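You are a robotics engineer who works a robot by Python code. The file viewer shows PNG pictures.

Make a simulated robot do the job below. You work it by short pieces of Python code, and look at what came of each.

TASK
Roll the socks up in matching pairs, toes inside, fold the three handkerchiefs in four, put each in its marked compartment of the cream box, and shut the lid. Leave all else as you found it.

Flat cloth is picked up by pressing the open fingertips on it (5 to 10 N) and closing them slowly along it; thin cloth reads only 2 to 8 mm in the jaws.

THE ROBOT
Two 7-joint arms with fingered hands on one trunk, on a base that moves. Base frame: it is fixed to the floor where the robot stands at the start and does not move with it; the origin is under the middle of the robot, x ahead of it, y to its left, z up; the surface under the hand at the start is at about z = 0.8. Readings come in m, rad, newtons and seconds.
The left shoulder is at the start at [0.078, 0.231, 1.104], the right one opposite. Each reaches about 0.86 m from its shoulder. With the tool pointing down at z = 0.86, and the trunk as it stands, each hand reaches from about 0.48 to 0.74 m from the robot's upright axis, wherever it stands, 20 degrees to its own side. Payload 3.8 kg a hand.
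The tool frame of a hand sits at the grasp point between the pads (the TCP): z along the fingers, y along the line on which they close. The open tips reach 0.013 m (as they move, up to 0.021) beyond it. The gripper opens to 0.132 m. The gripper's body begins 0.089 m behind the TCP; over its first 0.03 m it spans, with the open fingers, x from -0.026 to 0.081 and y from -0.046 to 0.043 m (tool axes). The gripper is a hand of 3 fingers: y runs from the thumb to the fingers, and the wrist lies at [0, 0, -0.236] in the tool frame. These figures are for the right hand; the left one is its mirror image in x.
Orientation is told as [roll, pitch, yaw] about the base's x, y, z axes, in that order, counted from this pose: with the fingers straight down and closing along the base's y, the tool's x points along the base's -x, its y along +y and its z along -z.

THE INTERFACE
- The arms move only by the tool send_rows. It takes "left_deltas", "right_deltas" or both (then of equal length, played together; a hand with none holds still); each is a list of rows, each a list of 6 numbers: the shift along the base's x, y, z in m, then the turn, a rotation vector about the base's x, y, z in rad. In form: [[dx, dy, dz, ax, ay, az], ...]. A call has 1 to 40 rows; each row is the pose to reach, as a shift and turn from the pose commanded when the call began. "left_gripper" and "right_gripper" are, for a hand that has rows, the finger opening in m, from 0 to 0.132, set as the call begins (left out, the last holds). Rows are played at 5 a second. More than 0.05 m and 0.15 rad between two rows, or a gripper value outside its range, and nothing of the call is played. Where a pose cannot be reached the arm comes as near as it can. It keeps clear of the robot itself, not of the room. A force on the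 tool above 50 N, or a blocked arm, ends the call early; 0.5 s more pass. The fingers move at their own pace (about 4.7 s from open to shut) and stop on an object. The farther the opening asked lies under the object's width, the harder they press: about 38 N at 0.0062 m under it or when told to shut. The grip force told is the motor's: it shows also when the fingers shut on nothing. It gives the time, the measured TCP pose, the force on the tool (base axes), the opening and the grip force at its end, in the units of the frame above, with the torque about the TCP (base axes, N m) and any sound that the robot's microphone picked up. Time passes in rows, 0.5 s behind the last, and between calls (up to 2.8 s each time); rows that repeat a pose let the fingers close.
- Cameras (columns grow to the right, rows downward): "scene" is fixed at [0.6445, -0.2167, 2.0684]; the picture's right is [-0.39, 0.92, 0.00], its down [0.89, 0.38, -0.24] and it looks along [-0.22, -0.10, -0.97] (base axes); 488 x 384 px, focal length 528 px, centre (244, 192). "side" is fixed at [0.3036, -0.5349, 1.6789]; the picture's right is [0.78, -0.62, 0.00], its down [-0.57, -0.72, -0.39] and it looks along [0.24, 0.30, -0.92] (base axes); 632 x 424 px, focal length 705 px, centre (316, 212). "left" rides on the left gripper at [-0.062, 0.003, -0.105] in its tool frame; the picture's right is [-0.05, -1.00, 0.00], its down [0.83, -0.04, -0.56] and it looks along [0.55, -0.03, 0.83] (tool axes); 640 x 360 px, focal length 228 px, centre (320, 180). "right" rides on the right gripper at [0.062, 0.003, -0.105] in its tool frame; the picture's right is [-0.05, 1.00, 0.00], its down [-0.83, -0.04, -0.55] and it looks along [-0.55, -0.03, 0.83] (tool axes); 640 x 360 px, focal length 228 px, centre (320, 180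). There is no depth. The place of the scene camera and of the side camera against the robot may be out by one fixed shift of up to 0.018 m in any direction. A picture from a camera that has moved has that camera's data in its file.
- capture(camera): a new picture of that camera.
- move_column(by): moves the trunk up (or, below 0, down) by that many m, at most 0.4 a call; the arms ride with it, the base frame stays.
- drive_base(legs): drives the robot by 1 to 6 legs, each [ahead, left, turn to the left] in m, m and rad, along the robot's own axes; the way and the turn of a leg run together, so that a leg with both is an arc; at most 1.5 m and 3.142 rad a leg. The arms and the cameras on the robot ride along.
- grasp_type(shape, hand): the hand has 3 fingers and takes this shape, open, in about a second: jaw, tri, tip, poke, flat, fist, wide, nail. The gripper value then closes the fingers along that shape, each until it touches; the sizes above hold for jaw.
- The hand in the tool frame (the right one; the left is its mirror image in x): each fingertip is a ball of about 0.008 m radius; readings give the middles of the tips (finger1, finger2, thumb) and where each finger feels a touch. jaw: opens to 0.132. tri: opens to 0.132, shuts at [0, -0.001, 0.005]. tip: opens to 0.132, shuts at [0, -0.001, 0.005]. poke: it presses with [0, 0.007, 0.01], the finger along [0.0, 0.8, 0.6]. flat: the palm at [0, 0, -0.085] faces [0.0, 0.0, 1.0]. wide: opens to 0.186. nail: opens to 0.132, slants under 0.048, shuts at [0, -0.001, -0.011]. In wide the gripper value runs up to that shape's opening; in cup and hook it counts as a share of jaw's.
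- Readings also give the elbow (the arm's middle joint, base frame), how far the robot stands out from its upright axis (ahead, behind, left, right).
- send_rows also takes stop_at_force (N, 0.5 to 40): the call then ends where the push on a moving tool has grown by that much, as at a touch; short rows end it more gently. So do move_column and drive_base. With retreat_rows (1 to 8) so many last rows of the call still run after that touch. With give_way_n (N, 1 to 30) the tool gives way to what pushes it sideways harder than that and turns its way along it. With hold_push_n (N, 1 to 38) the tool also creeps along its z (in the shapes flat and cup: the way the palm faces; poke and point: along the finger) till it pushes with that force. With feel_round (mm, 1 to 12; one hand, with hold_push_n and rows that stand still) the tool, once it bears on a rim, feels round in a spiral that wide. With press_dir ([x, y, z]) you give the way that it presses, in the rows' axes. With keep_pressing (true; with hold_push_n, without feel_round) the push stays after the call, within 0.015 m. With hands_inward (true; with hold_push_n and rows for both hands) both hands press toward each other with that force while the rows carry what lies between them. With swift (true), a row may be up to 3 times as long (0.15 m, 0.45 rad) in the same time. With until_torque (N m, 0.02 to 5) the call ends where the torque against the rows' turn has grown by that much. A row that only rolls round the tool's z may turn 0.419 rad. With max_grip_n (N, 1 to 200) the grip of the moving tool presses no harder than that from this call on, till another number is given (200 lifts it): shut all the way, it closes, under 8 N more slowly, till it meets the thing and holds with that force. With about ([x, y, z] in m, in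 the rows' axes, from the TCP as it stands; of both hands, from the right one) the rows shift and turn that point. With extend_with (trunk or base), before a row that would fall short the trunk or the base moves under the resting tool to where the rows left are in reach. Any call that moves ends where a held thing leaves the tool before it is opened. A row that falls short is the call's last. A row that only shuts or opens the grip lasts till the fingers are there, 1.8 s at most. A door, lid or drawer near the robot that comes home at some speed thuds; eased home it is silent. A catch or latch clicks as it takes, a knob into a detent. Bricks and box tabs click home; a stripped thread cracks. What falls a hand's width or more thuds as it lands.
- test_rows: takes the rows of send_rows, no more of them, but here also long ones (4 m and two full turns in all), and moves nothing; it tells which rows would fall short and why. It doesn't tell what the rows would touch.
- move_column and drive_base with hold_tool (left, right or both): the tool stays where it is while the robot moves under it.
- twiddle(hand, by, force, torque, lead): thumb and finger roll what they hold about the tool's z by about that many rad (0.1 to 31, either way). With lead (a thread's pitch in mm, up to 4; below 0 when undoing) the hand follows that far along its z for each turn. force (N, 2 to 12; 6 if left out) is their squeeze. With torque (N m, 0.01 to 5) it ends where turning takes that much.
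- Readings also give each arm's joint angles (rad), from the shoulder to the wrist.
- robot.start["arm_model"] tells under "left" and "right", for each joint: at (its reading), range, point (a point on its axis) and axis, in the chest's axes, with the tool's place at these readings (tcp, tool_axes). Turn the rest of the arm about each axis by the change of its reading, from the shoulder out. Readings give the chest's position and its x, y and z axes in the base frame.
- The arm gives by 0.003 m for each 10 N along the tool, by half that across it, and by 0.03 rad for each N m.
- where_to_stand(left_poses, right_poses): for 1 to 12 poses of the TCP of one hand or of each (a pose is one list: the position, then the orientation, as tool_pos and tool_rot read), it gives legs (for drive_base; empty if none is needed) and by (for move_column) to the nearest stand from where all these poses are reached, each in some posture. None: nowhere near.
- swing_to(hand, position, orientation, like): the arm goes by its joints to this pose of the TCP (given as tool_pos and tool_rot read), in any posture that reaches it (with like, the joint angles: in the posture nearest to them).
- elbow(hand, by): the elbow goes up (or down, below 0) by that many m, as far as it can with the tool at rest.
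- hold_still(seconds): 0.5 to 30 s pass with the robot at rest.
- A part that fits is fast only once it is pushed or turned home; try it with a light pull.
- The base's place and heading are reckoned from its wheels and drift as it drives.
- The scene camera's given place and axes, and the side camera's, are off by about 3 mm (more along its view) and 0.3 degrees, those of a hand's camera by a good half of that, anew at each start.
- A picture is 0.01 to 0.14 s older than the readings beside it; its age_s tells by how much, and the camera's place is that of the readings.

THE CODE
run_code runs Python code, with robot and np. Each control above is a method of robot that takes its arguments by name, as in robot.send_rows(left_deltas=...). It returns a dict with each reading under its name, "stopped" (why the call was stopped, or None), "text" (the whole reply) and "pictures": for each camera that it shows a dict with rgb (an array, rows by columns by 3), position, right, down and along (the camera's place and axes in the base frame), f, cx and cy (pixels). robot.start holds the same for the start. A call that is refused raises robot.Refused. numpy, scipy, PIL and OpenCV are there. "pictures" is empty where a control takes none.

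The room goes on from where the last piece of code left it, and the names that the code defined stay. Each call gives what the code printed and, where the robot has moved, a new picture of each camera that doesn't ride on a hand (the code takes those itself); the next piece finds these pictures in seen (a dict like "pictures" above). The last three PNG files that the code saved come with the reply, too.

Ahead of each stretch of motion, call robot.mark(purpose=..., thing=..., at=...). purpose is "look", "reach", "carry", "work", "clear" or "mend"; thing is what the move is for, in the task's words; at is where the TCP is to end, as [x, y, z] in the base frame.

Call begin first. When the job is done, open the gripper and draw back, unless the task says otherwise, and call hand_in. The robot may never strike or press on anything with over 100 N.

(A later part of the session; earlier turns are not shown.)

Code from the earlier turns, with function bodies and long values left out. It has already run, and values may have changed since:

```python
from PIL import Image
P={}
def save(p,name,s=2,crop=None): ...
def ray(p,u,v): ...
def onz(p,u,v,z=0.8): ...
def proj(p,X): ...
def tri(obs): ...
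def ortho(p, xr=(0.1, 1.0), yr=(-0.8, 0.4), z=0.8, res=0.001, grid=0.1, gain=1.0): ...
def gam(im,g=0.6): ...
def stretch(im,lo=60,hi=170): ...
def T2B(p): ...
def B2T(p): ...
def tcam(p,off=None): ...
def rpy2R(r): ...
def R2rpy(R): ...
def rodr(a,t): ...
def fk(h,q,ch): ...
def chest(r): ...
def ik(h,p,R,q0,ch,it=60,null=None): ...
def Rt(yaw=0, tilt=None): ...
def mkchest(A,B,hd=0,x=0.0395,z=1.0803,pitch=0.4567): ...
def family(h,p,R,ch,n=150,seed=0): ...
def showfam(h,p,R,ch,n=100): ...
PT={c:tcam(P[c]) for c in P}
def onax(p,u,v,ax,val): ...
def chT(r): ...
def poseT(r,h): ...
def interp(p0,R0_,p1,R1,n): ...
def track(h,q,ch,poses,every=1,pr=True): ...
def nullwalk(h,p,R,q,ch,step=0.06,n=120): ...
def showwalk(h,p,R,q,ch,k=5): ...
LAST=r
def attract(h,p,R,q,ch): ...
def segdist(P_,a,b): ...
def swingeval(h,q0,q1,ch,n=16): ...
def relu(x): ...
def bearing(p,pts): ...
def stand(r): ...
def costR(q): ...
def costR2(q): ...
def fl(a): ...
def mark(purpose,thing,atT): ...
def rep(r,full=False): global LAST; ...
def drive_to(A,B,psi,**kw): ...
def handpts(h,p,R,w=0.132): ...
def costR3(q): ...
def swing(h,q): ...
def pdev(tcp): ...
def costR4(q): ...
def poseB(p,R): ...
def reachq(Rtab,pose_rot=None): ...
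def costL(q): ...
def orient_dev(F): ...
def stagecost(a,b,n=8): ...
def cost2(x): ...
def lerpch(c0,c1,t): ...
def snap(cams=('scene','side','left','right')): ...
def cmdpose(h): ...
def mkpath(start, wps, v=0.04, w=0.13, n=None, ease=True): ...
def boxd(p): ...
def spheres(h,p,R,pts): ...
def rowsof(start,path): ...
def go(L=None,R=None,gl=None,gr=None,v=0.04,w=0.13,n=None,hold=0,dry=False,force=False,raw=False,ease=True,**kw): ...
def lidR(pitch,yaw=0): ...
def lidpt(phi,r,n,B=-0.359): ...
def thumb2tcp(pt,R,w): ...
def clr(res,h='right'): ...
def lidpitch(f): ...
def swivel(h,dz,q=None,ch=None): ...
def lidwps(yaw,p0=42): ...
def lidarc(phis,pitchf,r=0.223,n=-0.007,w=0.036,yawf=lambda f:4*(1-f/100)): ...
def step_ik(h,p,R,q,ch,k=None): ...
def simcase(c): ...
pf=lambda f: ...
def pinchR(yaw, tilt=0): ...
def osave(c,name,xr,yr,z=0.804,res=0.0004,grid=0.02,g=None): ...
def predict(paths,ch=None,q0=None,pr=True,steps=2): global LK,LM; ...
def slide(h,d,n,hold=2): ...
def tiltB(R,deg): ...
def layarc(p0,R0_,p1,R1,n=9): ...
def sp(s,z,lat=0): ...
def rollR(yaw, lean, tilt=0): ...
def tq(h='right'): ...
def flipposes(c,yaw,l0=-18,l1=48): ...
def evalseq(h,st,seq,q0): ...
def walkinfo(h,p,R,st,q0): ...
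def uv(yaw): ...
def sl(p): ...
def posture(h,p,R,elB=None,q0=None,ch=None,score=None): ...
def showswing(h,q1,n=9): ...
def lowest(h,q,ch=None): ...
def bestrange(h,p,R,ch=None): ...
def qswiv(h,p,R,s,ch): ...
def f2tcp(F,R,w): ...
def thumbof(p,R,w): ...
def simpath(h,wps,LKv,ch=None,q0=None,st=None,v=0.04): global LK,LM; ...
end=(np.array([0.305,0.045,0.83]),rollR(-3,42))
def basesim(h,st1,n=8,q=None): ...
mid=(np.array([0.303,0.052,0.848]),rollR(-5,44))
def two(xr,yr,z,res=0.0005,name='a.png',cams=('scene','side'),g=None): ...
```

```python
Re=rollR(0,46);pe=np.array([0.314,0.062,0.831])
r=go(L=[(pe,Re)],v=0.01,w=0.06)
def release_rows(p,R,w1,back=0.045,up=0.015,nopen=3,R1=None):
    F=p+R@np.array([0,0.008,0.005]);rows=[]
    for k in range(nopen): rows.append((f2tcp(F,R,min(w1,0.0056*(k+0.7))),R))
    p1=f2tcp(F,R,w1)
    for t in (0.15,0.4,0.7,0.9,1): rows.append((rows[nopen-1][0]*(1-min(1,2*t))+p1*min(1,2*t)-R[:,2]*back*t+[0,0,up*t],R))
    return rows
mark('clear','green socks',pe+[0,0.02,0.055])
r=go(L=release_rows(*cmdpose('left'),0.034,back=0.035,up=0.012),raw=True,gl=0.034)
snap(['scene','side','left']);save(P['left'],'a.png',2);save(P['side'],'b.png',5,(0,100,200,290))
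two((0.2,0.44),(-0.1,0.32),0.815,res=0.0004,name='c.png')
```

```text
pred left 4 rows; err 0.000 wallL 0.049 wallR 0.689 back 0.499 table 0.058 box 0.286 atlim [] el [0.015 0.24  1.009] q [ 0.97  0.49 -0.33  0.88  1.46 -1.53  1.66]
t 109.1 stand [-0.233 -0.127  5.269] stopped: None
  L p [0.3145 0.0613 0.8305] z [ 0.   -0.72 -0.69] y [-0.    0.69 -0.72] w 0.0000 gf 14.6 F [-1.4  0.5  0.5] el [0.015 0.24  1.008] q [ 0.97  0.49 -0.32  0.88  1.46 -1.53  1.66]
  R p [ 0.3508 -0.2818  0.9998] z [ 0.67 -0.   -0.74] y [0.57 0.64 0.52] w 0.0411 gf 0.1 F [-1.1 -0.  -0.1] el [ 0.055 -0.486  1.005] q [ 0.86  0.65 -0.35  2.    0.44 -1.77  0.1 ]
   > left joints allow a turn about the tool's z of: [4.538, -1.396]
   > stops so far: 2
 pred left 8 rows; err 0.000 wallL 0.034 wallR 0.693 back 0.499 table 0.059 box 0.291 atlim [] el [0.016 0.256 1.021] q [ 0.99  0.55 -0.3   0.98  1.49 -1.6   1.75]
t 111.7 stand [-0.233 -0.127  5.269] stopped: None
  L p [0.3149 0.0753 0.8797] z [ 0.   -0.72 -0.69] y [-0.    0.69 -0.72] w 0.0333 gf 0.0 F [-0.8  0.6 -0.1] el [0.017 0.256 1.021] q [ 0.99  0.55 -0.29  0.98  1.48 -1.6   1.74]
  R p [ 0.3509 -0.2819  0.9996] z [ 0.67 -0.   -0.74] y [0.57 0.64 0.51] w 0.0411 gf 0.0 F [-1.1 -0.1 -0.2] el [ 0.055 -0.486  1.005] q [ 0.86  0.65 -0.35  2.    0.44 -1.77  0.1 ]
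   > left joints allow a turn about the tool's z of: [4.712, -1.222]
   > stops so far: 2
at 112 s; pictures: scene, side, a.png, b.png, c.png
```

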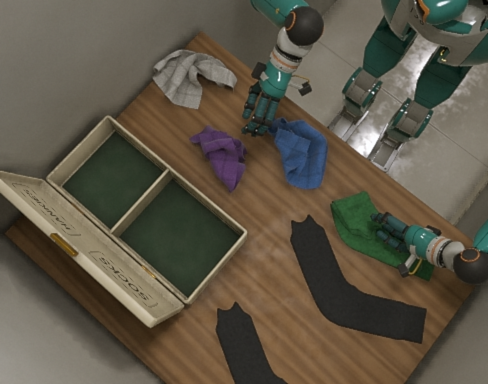

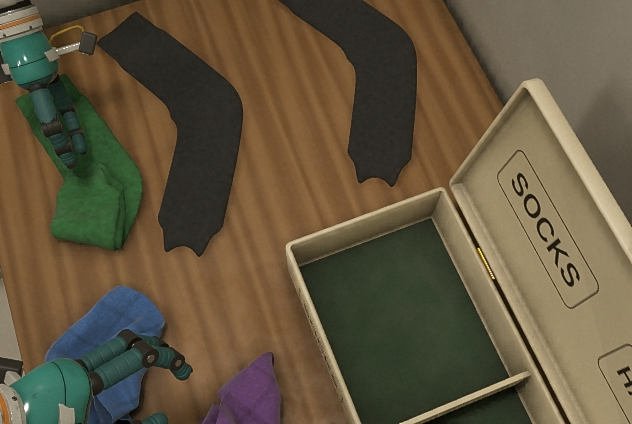

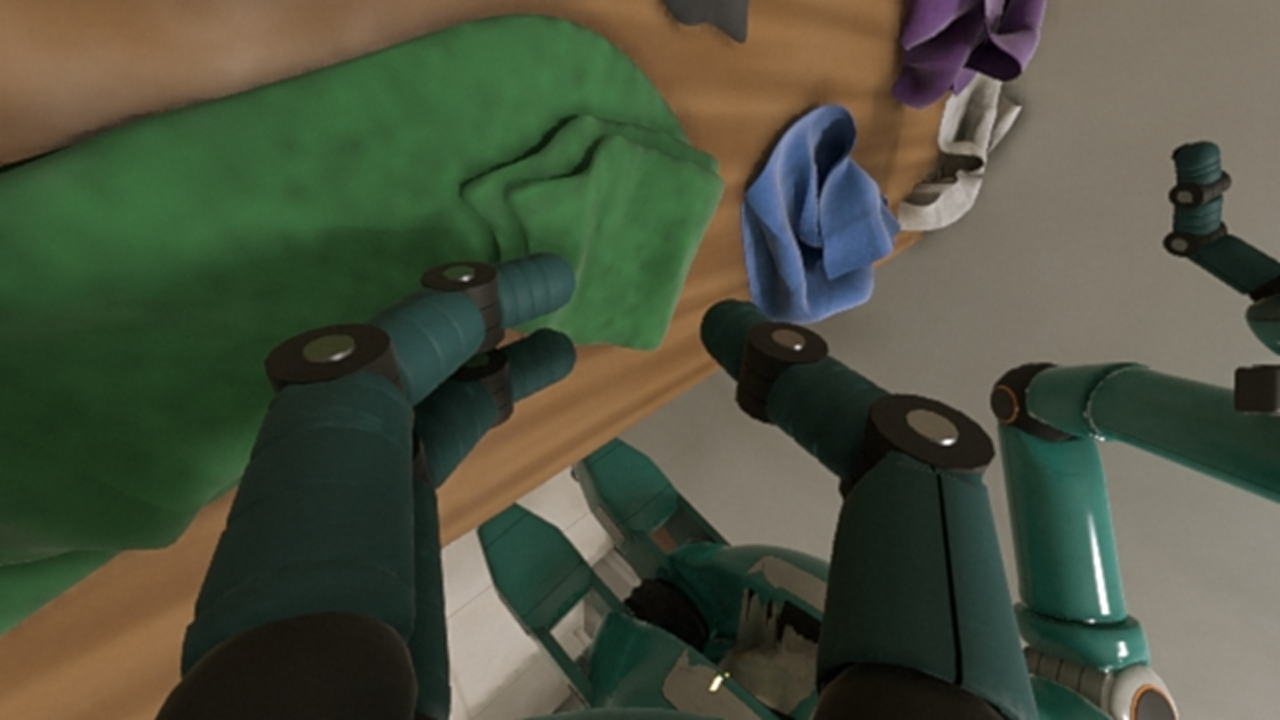

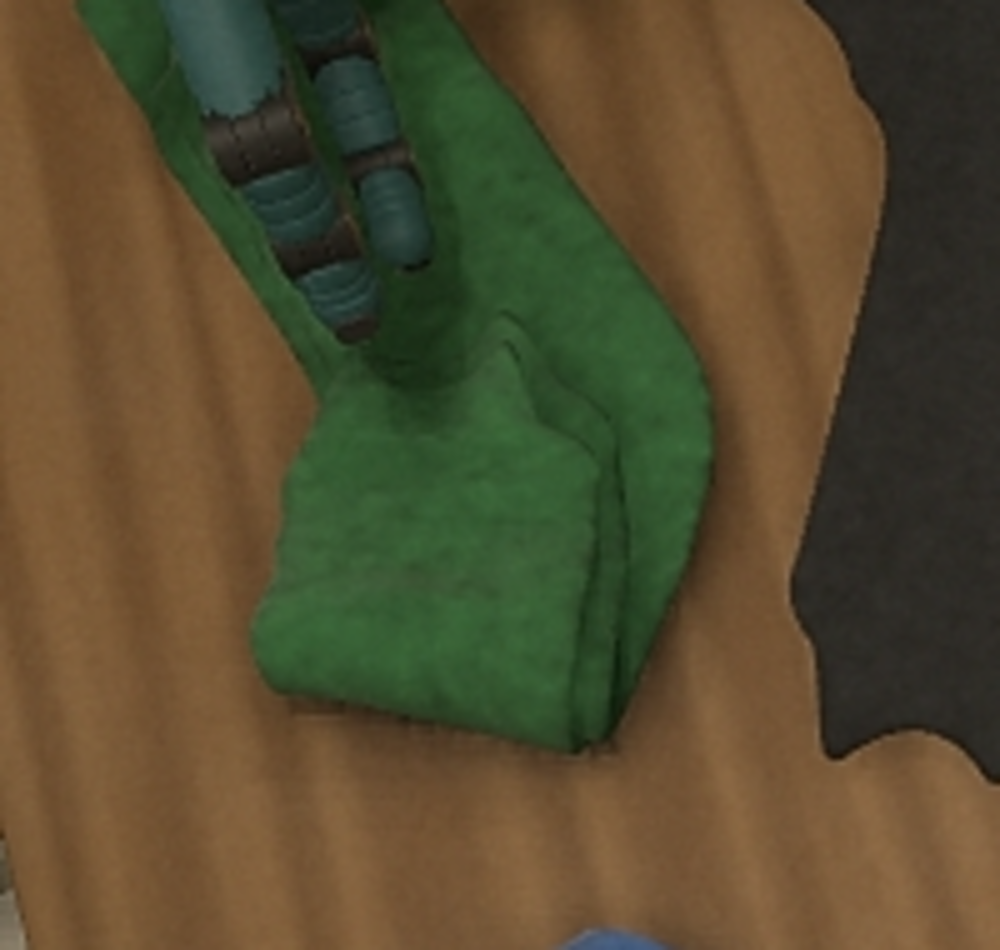

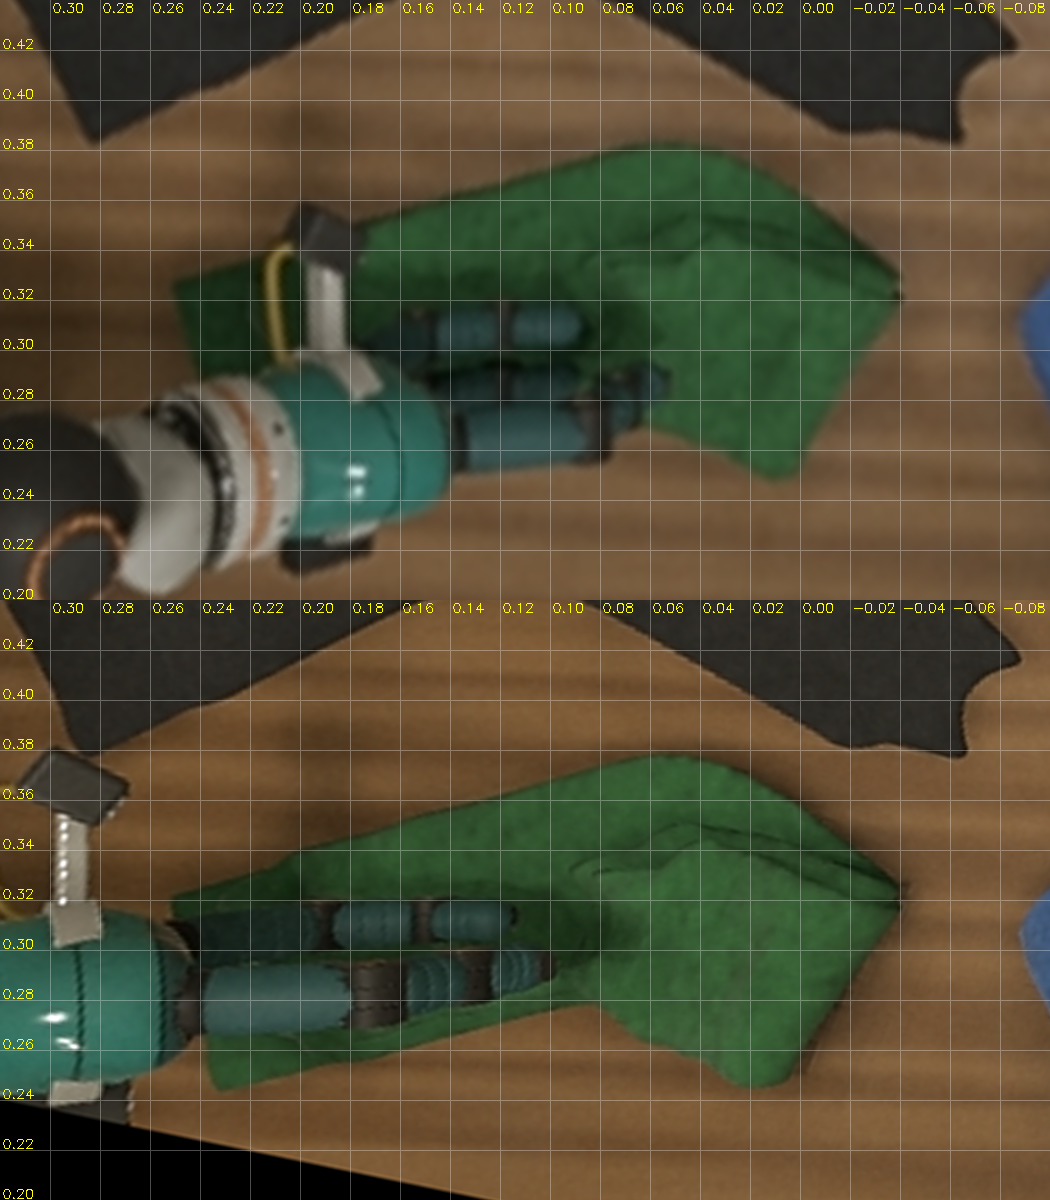

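```python
osave('left','a.png',(0.22,0.40),(-0.06,0.30),z=0.806,res=0.0003)
Rc=rollR(15,-3);pc=np.array([0.294,0.187,0.823])
seq=[(np.array([0.30,0.16,0.865]),rollR(10,10)),(pc,Rc),(np.array([0.30,0.13,0.93]),rollR(10,-5,15)),(np.array([0.30,0.05,1.01]),rollR(5,-5,30)),(np.array([0.30,0.13,0.92]),rollR(10,-5,15)),(np.array([0.294,0.20,0.83]),rollR(15,-10))]
for k in (0,1):
    ok,o=simpath('left',seq,k);print(k,ok,'elB',[float(x[2][3][1].round(2)) for x in o],'q6',[float(x[0][5].round(2)) for x in o[::2]],'q7',[float(x[0][6].round(2)) for x in o[::2]])
```

```text
0 False elB [0.26, 0.27, 0.28, 0.28, 0.29, 0.29, 0.28, 0.28, 0.29, 0.29, 0.28, 0.28, 0.27, 0.26, 0.26, 0.27, 0.28, 0.28, 0.28, 0.27, 0.27] q6 [-1.61, -1.63, -1.68, -1.7, -1.74, -1.83, -1.89, -1.89, -1.83, -1.79, -1.77] q7 [1.79, 1.97, 2.11, 2.22, 2.34, 2.44, 2.54, 2.56, 2.47, 2.37, 2.27]
1 False elB [0.26, 0.27, 0.28, 0.28, 0.29, 0.29, 0.28, 0.28, 0.29, 0.29, 0.29, 0.28, 0.28, 0.27, 0.28, 0.29, 0.3, 0.3, 0.3, 0.29, 0.28] q6 [-1.61, -1.63, -1.68, -1.7, -1.74, -1.81, -1.82, -1.78, -1.71, -1.68, -1.67] q7 [1.79, 1.97, 2.11, 2.22, 2.34, 2.46, 2.59, 2.65, 2.57, 2.45, 2.34]
at 112 s; pictures: scene, side, a.png
```

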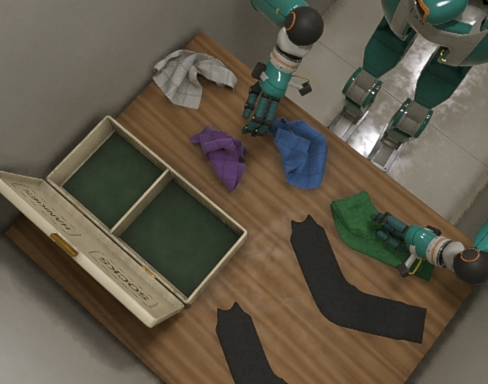

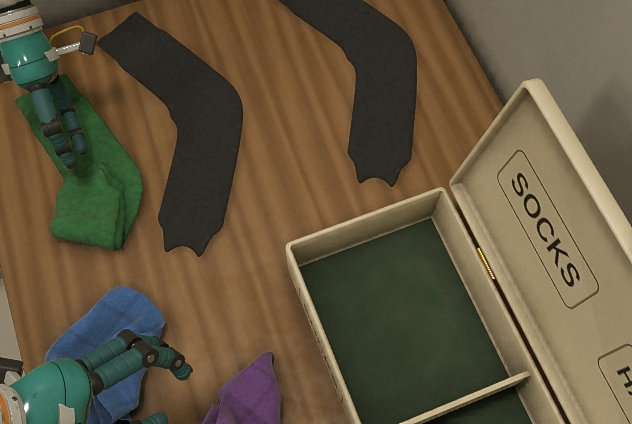

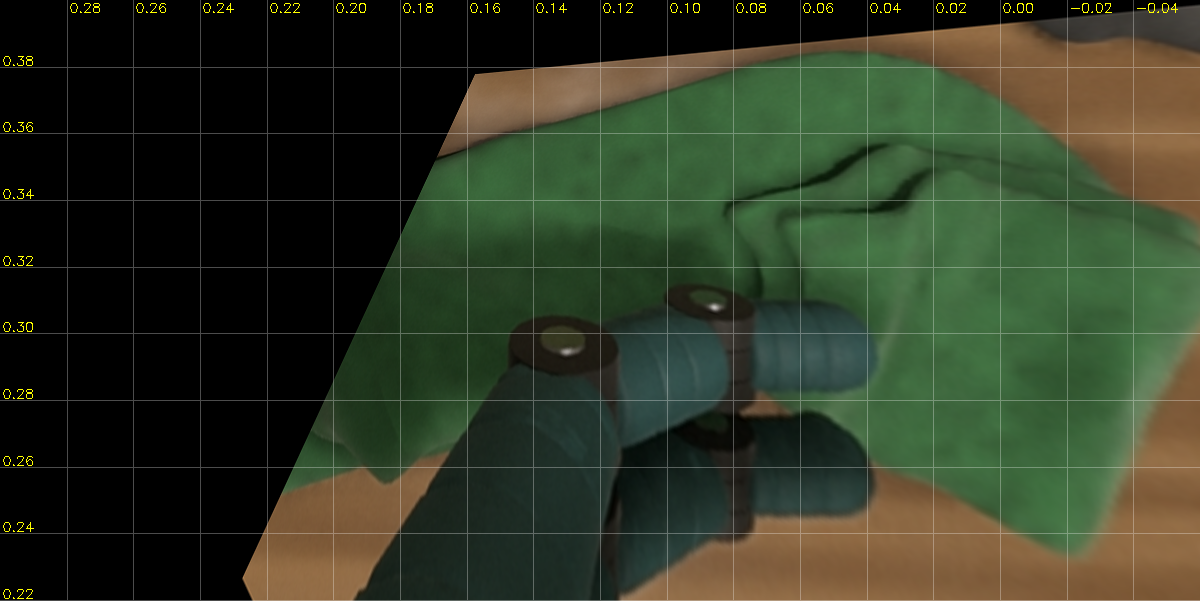

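```python
for dz in (-0.02,-0.03,-0.04):
    q=swivel('left',dz);print('sw',lowest('left',q),fk('left',q,chT(LAST))[2][3].round(3))
    for seq in ([(np.array([0.30,0.15,0.865]),rollR(10,10)),(pc,Rc),(np.array([0.32,0.13,0.92]),rollR(10,-10,20)),(np.array([0.34,0.05,1.01]),rollR(5,-10,38)),(np.array([0.32,0.13,0.92]),rollR(10,-10,20)),(np.array([0.294,0.20,0.83]),rollR(15,-15,5))],):
      for k in (0,1):
        ok,o=simpath('left',seq,k,None,{'left':q});print(k,ok,'elB',[float(x[2][3][1].round(2)) for x in o[::2]],'q6',[float(x[0][5].round(2)) for x in o[::2]])
```

```text
sw 20.039391188167958 [0.019 0.219 1.001]
0 True elB [0.22, 0.23, 0.24, 0.25, 0.25, 0.23, 0.21, 0.21, 0.23, 0.24, 0.24] q6 [-1.78, -1.82, -1.87, -1.85, -1.87, -1.92, -1.94, -1.93, -1.93, -1.92, -1.9]
1 False elB [0.22, 0.24, 0.26, 0.27, 0.27, 0.26, 0.25, 0.25, 0.28, 0.28, 0.28] q6 [-1.77, -1.79, -1.81, -1.78, -1.79, -1.83, -1.82, -1.8, -1.75, -1.74, -1.73]
sw 3.1516754563743152 [0.025 0.185 0.994]
0 True elB [0.19, 0.19, 0.2, 0.21, 0.2, 0.2, 0.18, 0.18, 0.2, 0.21, 0.22] q6 [-1.9, -1.95, -1.98, -1.94, -1.95, -1.99, -1.99, -1.98, -1.98, -1.97, -1.95]
1 False elB [0.19, 0.22, 0.24, 0.26, 0.26, 0.26, 0.25, 0.25, 0.27, 0.28, 0.28] q6 [-1.88, -1.88, -1.87, -1.82, -1.82, -1.85, -1.83, -1.81, -1.76, -1.75, -1.74]
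sw 3.1516754563743152 [0.025 0.185 0.994]
0 True elB [0.19, 0.19, 0.2, 0.21, 0.2, 0.2, 0.18, 0.18, 0.2, 0.21, 0.22] q6 [-1.9, -1.95, -1.98, -1.94, -1.95, -1.99, -1.99, -1.98, -1.98, -1.97, -1.95]
1 False elB [0.19, 0.22, 0.24, 0.26, 0.26, 0.26, 0.25, 0.25, 0.27, 0.28, 0.28] q6 [-1.88, -1.88, -1.87, -1.82, -1.82, -1.85, -1.83, -1.81, -1.76, -1.75, -1.74]
at 112 s; pictures: scene, side
```

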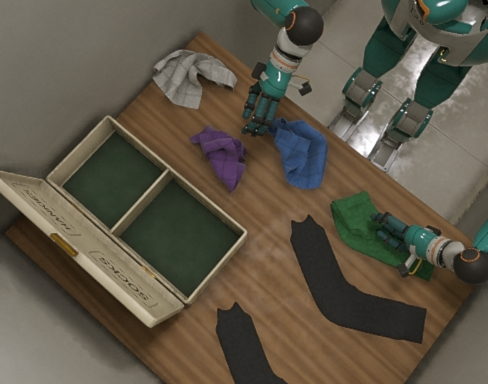

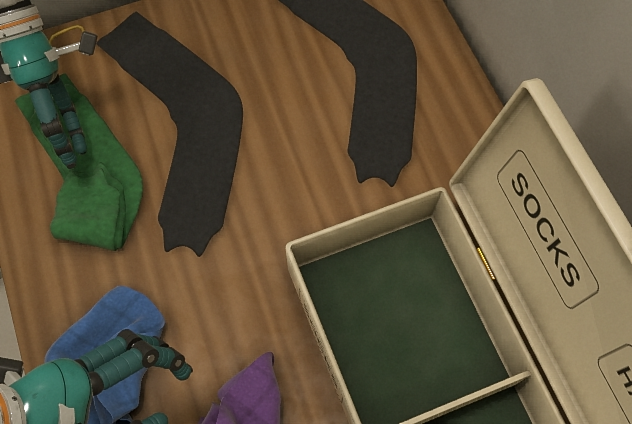

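```python
mark('mend','green socks: open the long fold again',pc)
r=robot.elbow(hand='left',by=-0.02);rep(r);print('sw',lowest('left',np.array(LAST['left_joint angles'])))
r=go(L=[(np.array([0.30,0.14,0.868]),rollR(10,12)),(np.array([0.294,0.183,0.845]),rollR(15,-4))],w=0.14)
snap(['left','side']);save(P['left'],'a.png',2);osave('left','b.png',(0.22,0.40),(0.04,0.30),z=0.806,res=0.0003)
```

```text
t 112.6 stand [-0.233 -0.127  5.269] stopped: None
  L p [0.3142 0.0755 0.8786] z [ 0.   -0.72 -0.69] y [-0.    0.69 -0.72] w 0.0333 gf 0.0 F [-1.1  0.8  0.3] el [0.017 0.232 1.006] q [ 0.97  0.44 -0.07  0.98  1.28 -1.72  1.72]
  R p [ 0.3509 -0.2819  0.9995] z [ 0.67 -0.   -0.74] y [0.57 0.64 0.51] w 0.0411 gf 0.1 F [-1.1  0.1  0. ] el [ 0.055 -0.486  1.005] q [ 0.86  0.65 -0.35  2.    0.44 -1.77  0.1 ]
   > stops so far: 2
sw 26.447484972479742
 pred left 8 rows; err 0.000 wallL 0.034 wallR 0.713 back 0.501 table 0.106 box 0.318 atlim [] el [0.018 0.255 1.024] q [ 1.    0.56 -0.45  1.24  0.77 -1.87  2.2 ]
   alt left elbow B range 0.235 0.268 end [0.02  0.268 1.039] ok False
t 114.6 stand [-0.233 -0.127  5.269] stopped: None
  L p [0.2941 0.1835 0.8453] z [-0.02  0.07 -1.  ] y [-0.26  0.96  0.07] w 0.0333 gf 0.0 F [-0.3 -0.5  1. ] el [0.019 0.253 1.024] q [ 1.    0.56 -0.44  1.23  0.76 -1.88  2.19]
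  R p [ 0.3508 -0.2819  0.9998] z [ 0.67 -0.   -0.74] y [0.57 0.64 0.52] w 0.0411 gf 0.0 F [-1.4  0.   0.2] el [ 0.055 -0.486  1.005] q [ 0.86  0.65 -0.35  2.    0.44 -1.77  0.1 ]
   > left joints allow a turn about the tool's z of: [5.411, -1.047]
   > stops so far: 2
at 115 s; pictures: scene, side, a.png, b.png
```

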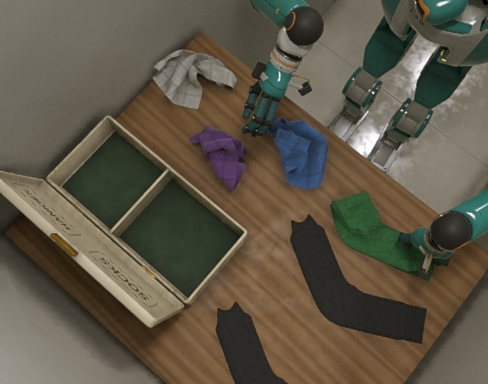

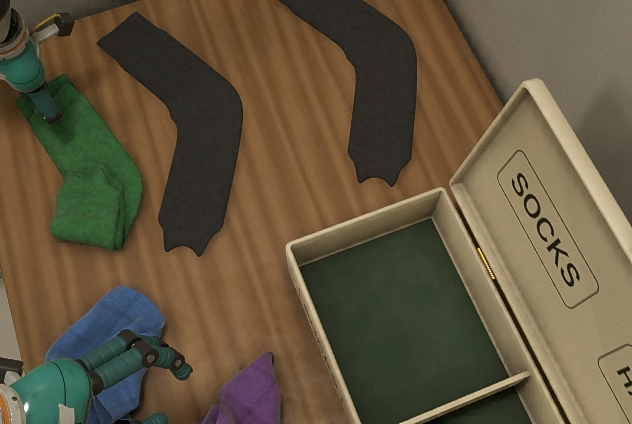

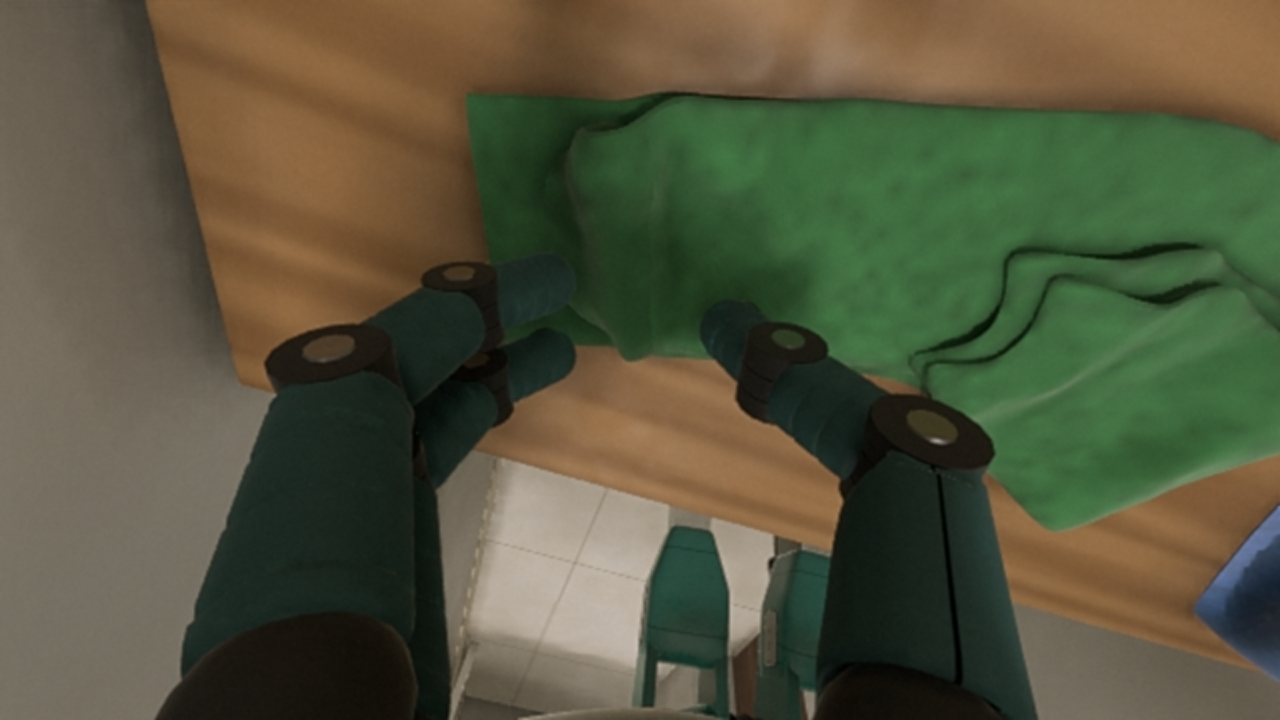

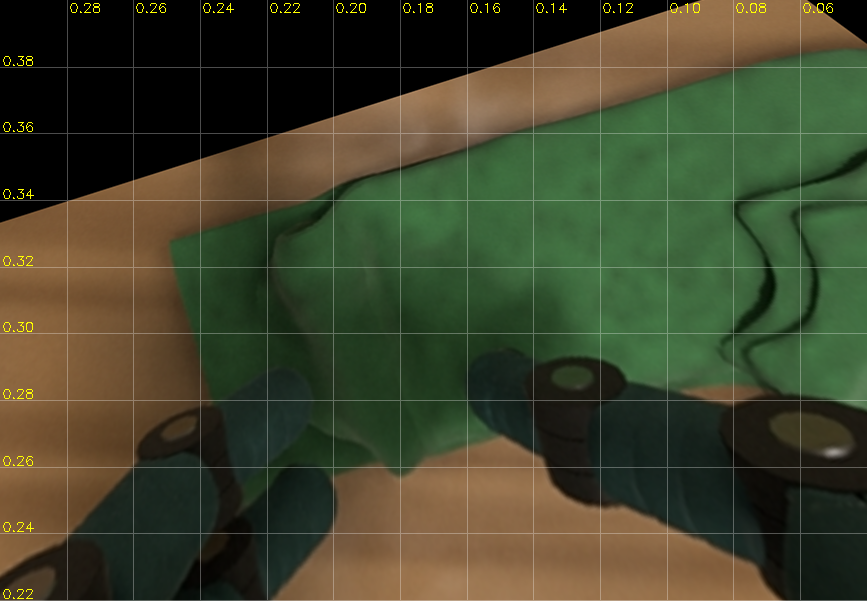

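```python
def pinch(h,p,R,F=6.5,nclose=9,v=0.012,**kw):
    k='L' if h=='left' else 'R';g='gl' if h=='left' else 'gr'
    if p is not None:
        r=go(**{k:[(np.array(p),R)]},v=v,w=0.07)
        if r is None: return None
    r=go(**{k:[]},n=3,hold_push_n=F,max_grip_n=15,force=True);print('tq',tq(h))
    r=go(**{k:[],g:0.0},n=nclose,hold_push_n=F,force=True)
    return r
pinch('left',[0.298,0.181,0.8225],rollR(15,-5))
snap(['left']);save(P['left'],'a.png',2)
```

```text
pred left 3 rows; err 0.000 wallL 0.038 wallR 0.711 back 0.515 table 0.083 box 0.340 atlim [] el [0.019 0.246 1.019] q [ 1.    0.53 -0.47  1.17  0.73 -1.82  2.18]
   alt left elbow B range 0.256 0.257 end [0.021 0.256 1.03 ] ok True
t 115.6 stand [-0.233 -0.127  5.269] stopped: None
  L p [0.2981 0.1806 0.8227] z [-0.02  0.08 -1.  ] y [-0.26  0.96  0.09] w 0.0330 gf 0.1 F [ 0.2 -0.   1.5] el [0.018 0.246 1.018] q [ 1.    0.53 -0.46  1.18  0.73 -1.82  2.18]
  R p [ 0.3508 -0.2819  1.    ] z [ 0.67 -0.   -0.74] y [0.57 0.64 0.52] w 0.0411 gf 0.1 F [-1.2 -0.1  0. ] el [ 0.055 -0.486  1.005] q [ 0.86  0.65 -0.35  2.    0.44 -1.77  0.1 ]
   > left joints allow a turn about the tool's z of: [5.411, -1.571]
   > stops so far: 2
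 pred left 3 rows; err 0.000 wallL 0.044 wallR 0.711 back 0.515 table 0.083 box 0.340 atlim [] el [0.018 0.246 1.018] q [ 1.    0.53 -0.46  1.18  0.73 -1.82  2.18]
t 116.4 stand [-0.233 -0.127  5.269] stopped: None
  L p [0.2981 0.18   0.8212] z [-0.01  0.08 -1.  ] y [-0.26  0.96  0.08] w 0.0340 gf 0.0 F [0. 0. 5.] el [0.018 0.246 1.017] q [ 0.99  0.53 -0.46  1.18  0.72 -1.82  2.18]
  R p [ 0.3505 -0.2821  0.9997] z [ 0.67 -0.   -0.74] y [0.57 0.64 0.52] w 0.0411 gf 0.2 F [-1.4  0.   0.1] el [ 0.054 -0.486  1.005] q [ 0.86  0.65 -0.36  2.    0.44 -1.77  0.1 ]
   > left_mean force: [0.02, 0.0, 3.54]
   > right_mean force: [-1.16, 0.38, 0.02]
   > left joints allow a turn about the tool's z of: [5.411, -1.571]
   > stops so far: 2
tq [0.101 0.036 0.002]
 pred left 9 rows; err 0.000 wallL 0.044 wallR 0.712 back 0.516 table 0.080 box 0.340 atlim [] el [0.017 0.246 1.016] q [ 0.99  0.53 -0.46  1.18  0.72 -1.81  2.17]
   alt left elbow B range 0.248 0.259 end [0.019 0.259 1.031] ok True
t 120.2 stand [-0.233 -0.127  5.269] stopped: None
  L p [0.2984 0.1806 0.8204] z [-0.01  0.08 -1.  ] y [-0.26  0.96  0.08] w 0.0017 gf 14.9 F [ 0.6 -0.6  6.2] el [0.018 0.246 1.016] q [ 0.99  0.53 -0.46  1.18  0.72 -1.81  2.17]
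  R p [ 0.3504 -0.2821  0.9997] z [ 0.67 -0.   -0.74] y [0.57 0.64 0.52] w 0.0411 gf 0.0 F [-1.2  0.2  0.1] el [ 0.055 -0.486  1.005] q [ 0.86  0.65 -0.35  2.    0.44 -1.77  0.1 ]
   > left_mean force: [0.36, -0.53, 6.0]
   > right_mean force: [-1.15, 0.42, -0.01]
   > left joints allow a turn about the tool's z of: [5.411, -1.571]
   > stops so far: 2
at 120 s; pictures: scene, side, a.png
```

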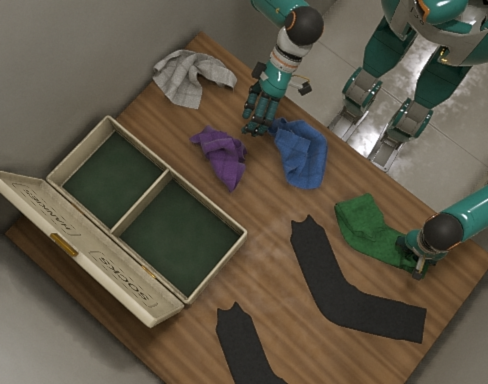

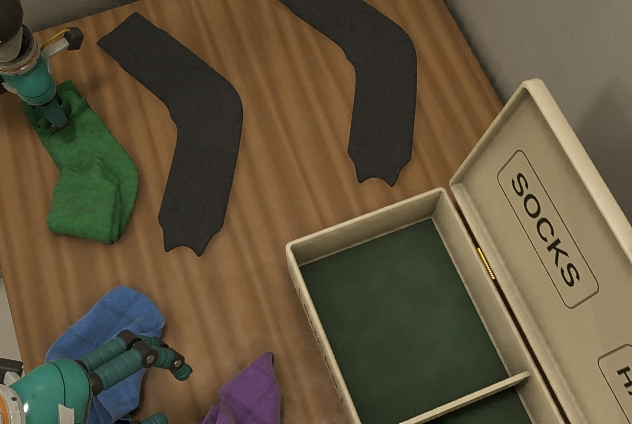

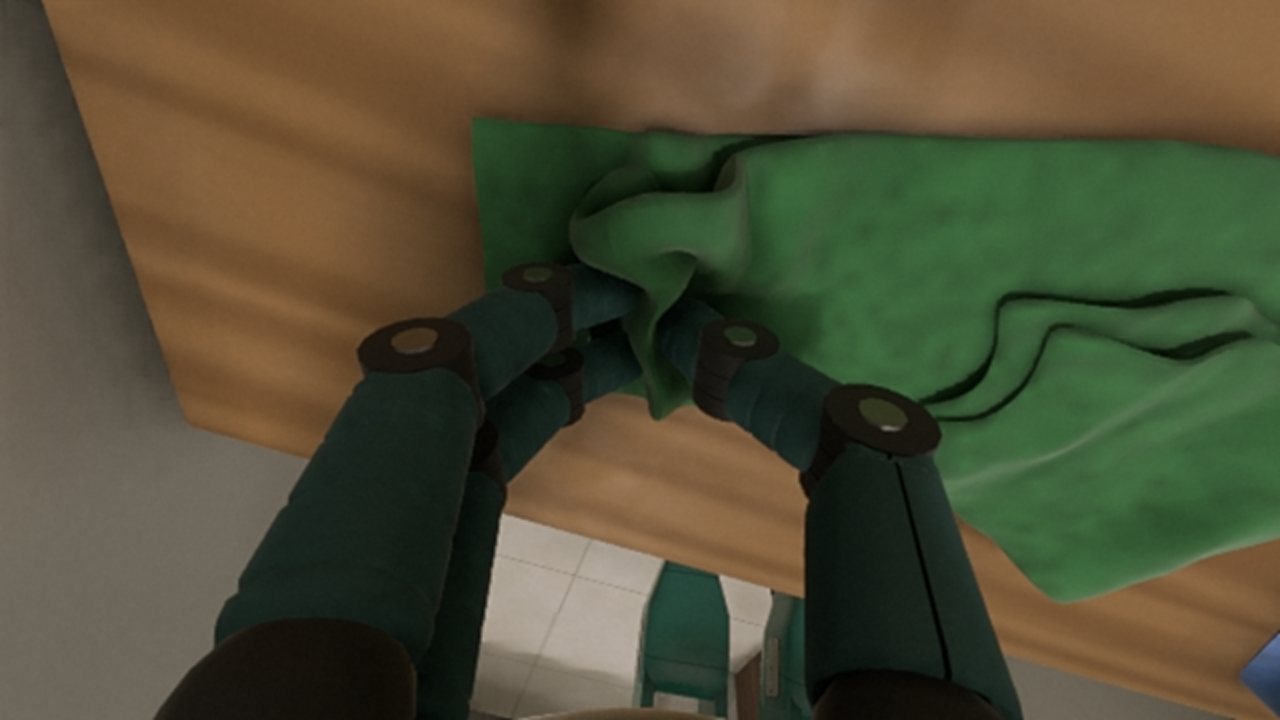

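```python
r=go(L=[(np.array([0.302,0.17,0.865]),rollR(12,-8,8))],v=0.015,w=0.08)
snap(['left','side']);save(P['left'],'a.png',2);save(P['side'],'b.png',5,(0,60,200,260))
```

```text
pred left 5 rows; err 0.000 wallL 0.035 wallR 0.681 back 0.517 table 0.084 box 0.337 atlim [] el [0.015 0.255 1.021] q [ 0.99  0.56 -0.49  1.39  0.67 -1.87  2.23]
   alt left elbow B range 0.25 0.27 end [0.018 0.27  1.04 ] ok False
NOT SENT
at 120 s; pictures: scene, side, a.png, b.png
```

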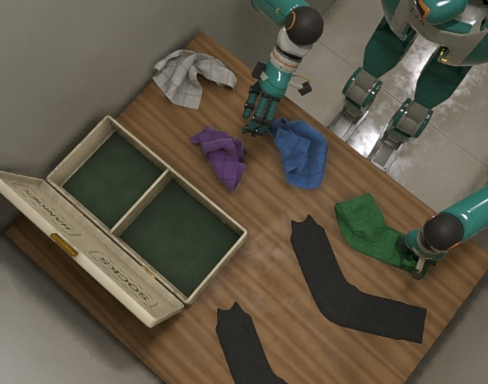

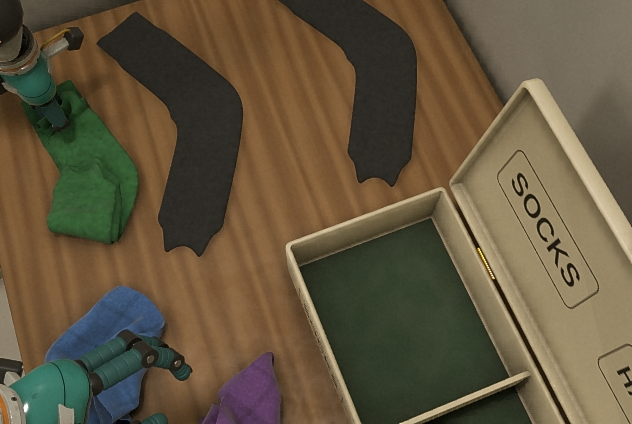

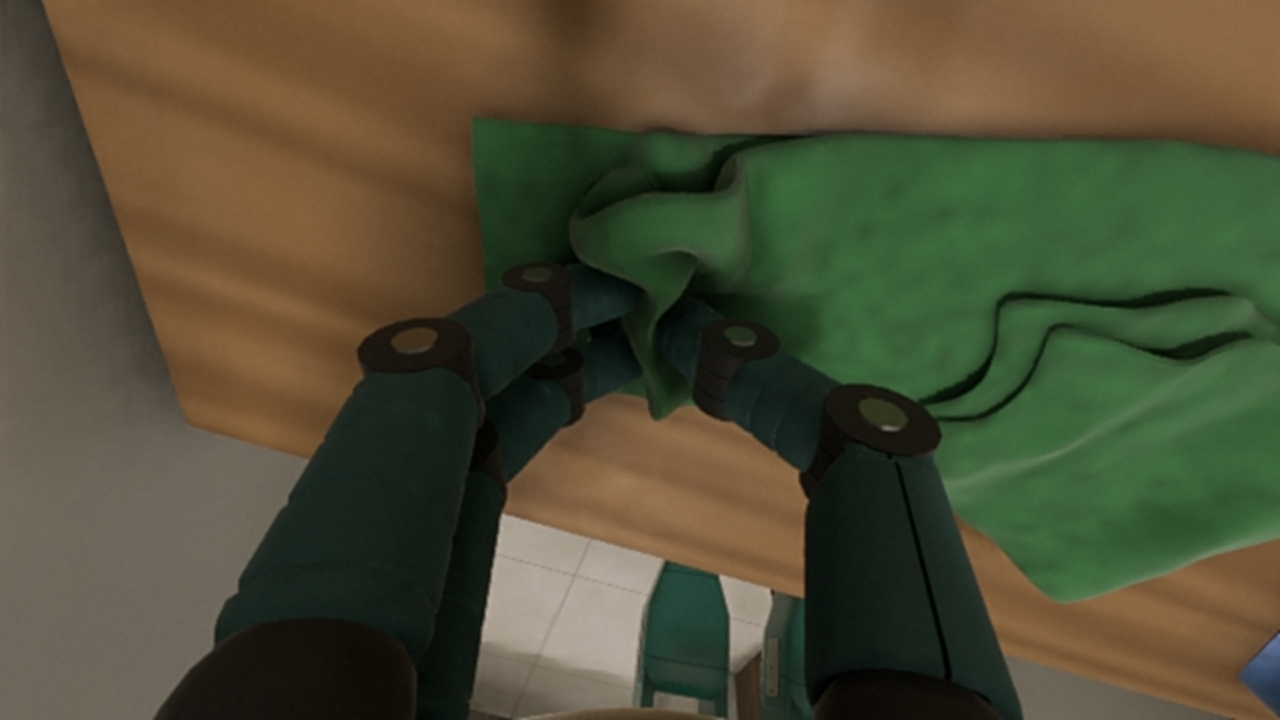

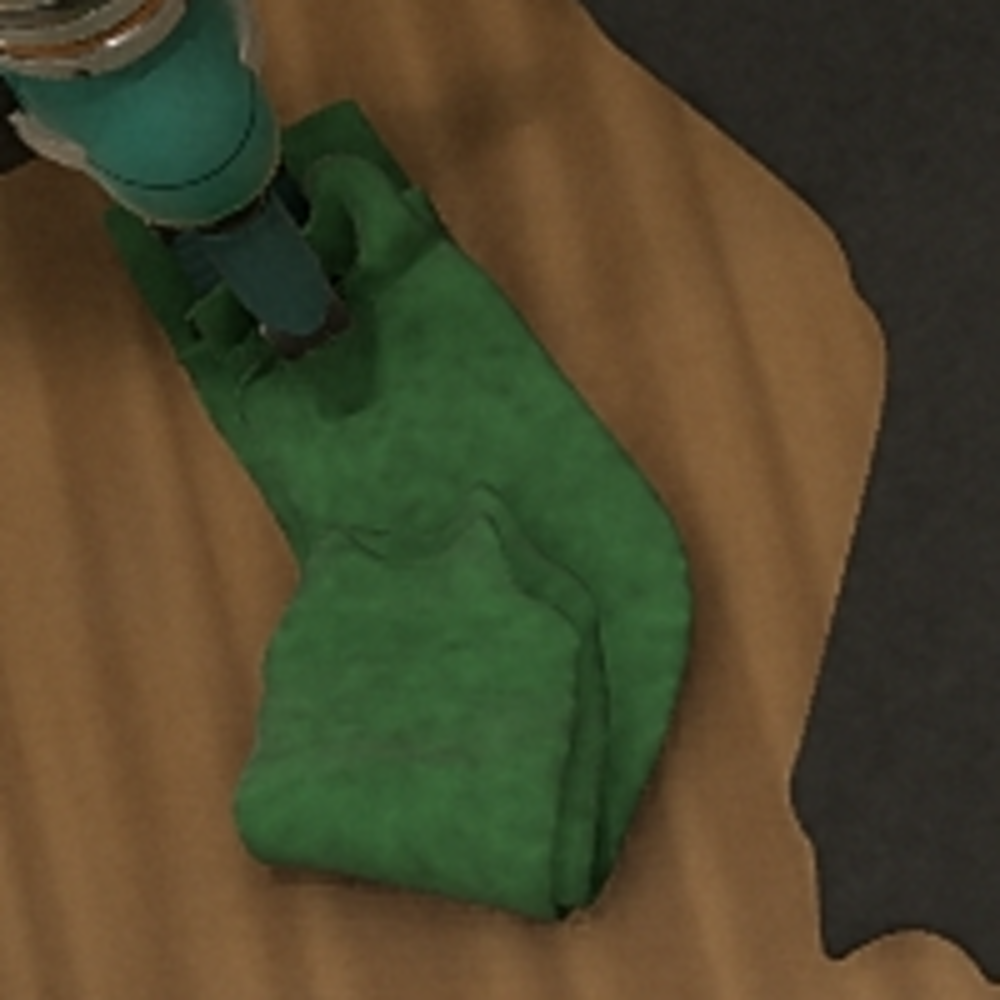

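```python
r=go(L=[(np.array([0.304,0.155,0.868]),rollR(12,-10,8))],v=0.018,w=0.08)
snap(['left','side']);save(P['left'],'a.png',2);save(P['side'],'b.png',5,(0,60,200,260))
```

```text
pred left 5 rows; err 0.000 wallL 0.044 wallR 0.658 back 0.517 table 0.084 box 0.322 atlim [] el [0.024 0.243 1.024] q [ 1.02  0.53 -0.52  1.37  0.64 -1.9   2.25]
   alt left elbow B range 0.249 0.259 end [0.028 0.259 1.045] ok True
t 121.7 stand [-0.233 -0.127  5.269] stopped: None
  L p [0.3047 0.1552 0.8684] z [ 0.1   0.2  -0.98] y [-0.2   0.96  0.18] w 0.0017 gf 15.3 F [ 0.7 -0.5  0.5] el [0.025 0.241 1.023] q [ 1.02  0.52 -0.52  1.37  0.64 -1.9   2.25]
  R p [ 0.3509 -0.2819  1.    ] z [ 0.67 -0.   -0.74] y [0.57 0.64 0.52] w 0.0411 gf 0.0 F [-1.2  0.2  0.2] el [ 0.055 -0.486  1.005] q [ 0.86  0.65 -0.35  2.    0.44 -1.77  0.1 ]
   > left joints allow a turn about the tool's z of: [5.585, -0.873]
   > stops so far: 2
at 122 s; pictures: scene, side, a.png, b.png
```

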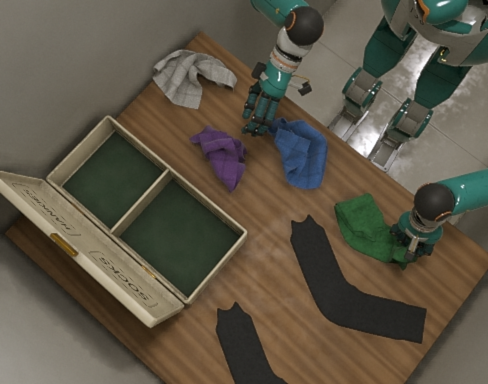

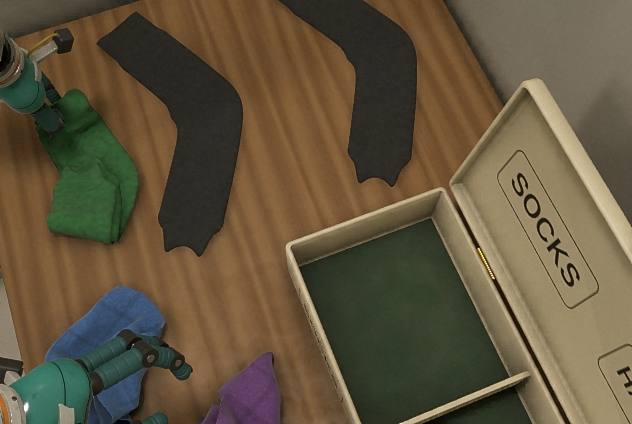

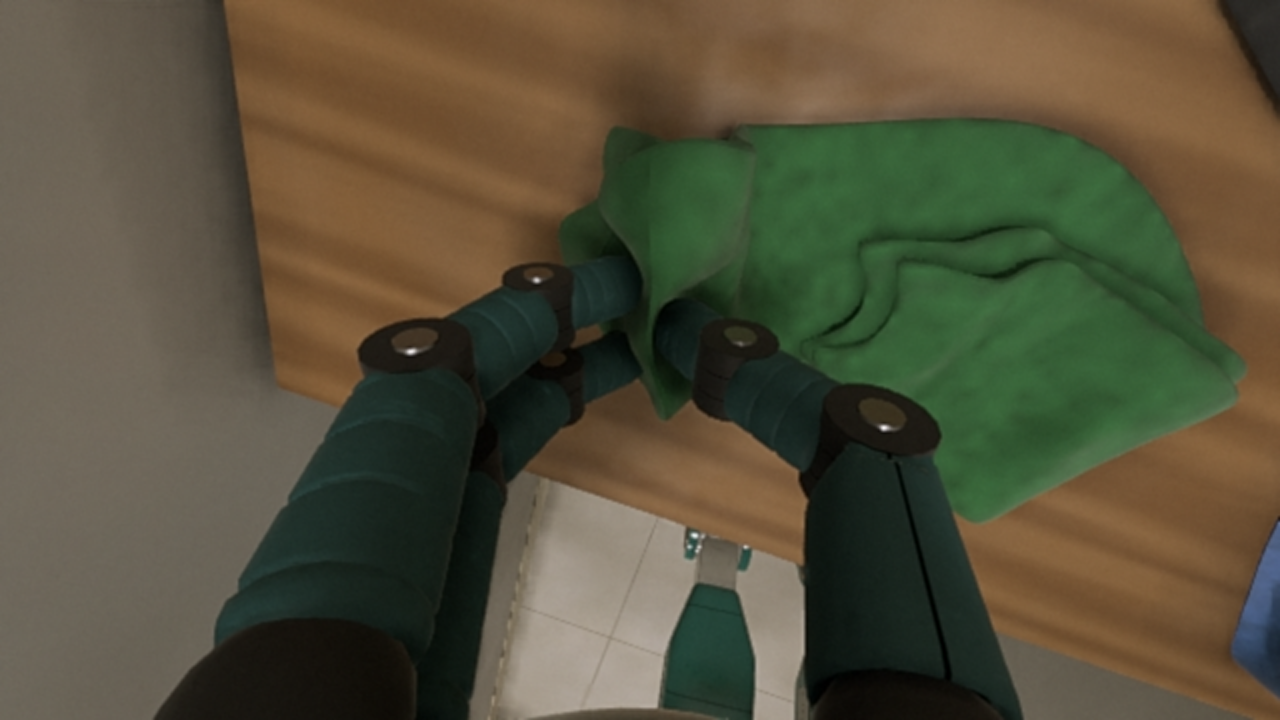

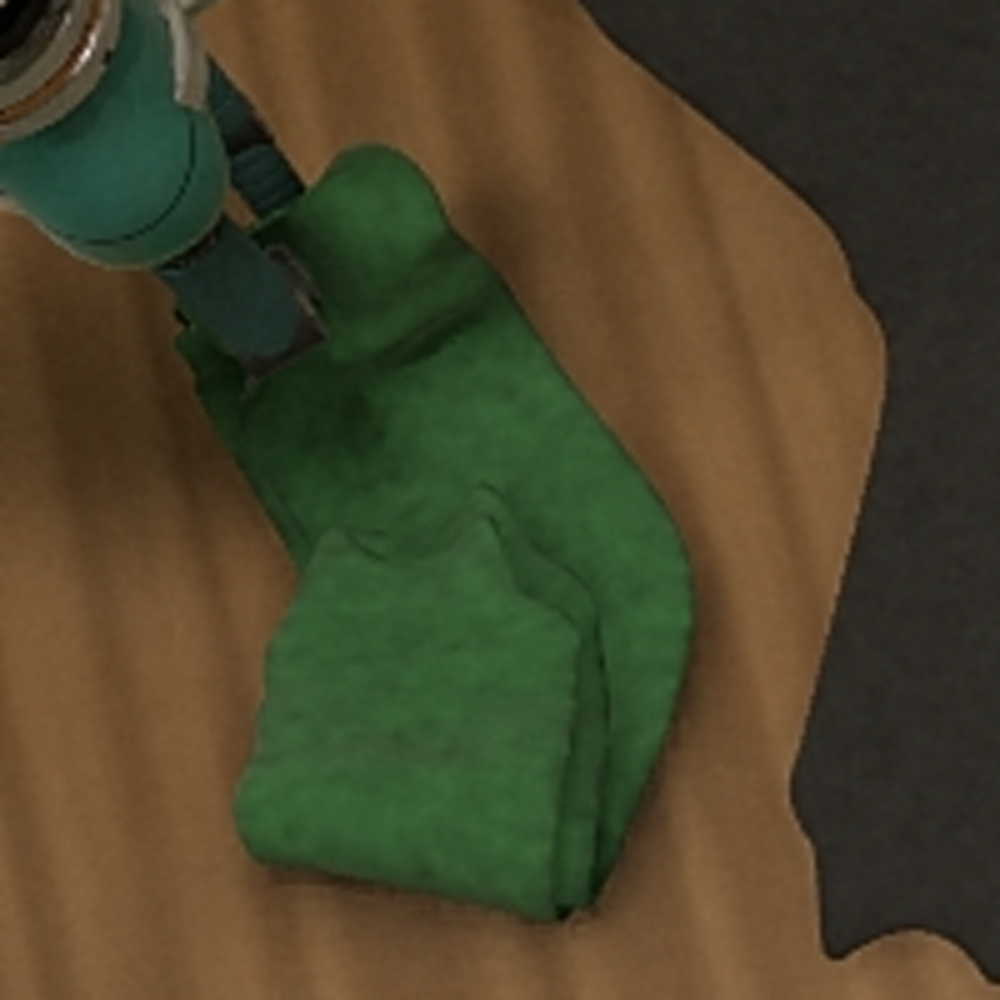

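```python
r=go(L=[(np.array([0.32,0.11,0.94]),rollR(10,-10,22)),(np.array([0.335,0.05,1.005]),rollR(5,-8,38))],v=0.025,w=0.09)
snap(['left','side','scene']);save(P['left'],'a.png',2);save(P['side'],'b.png',4,(0,60,240,320))
```

```text
pred left 9 rows; err 0.000 wallL 0.048 wallR 0.561 back 0.523 table 0.135 box 0.317 atlim [] el [0.043 0.225 1.043] q [ 1.12  0.5  -0.59  1.79  0.43 -1.86  2.38]
   alt left elbow B range 0.249 0.265 end [0.051 0.259 1.098] ok True
t 124.0 stand [-0.233 -0.127  5.269] stopped: None
  L p [0.3349 0.0495 1.0052] z [ 0.6   0.16 -0.78] y [-0.09  0.99  0.14] w 0.0017 gf 15.4 F [ 1.2 -1.  -0.1] el [0.044 0.223 1.042] q [ 1.12  0.49 -0.58  1.79  0.42 -1.87  2.38]
  R p [ 0.3509 -0.2819  0.9997] z [ 0.67 -0.   -0.74] y [0.57 0.64 0.52] w 0.0411 gf 0.0 F [-1.4  0.1  0. ] el [ 0.055 -0.486  1.005] q [ 0.86  0.65 -0.35  2.    0.44 -1.77  0.1 ]
   > left joints allow a turn about the tool's z of: [6.109, -1.571]
   > stops so far: 2
at 125 s; pictures: scene, side, a.png, b.png
```

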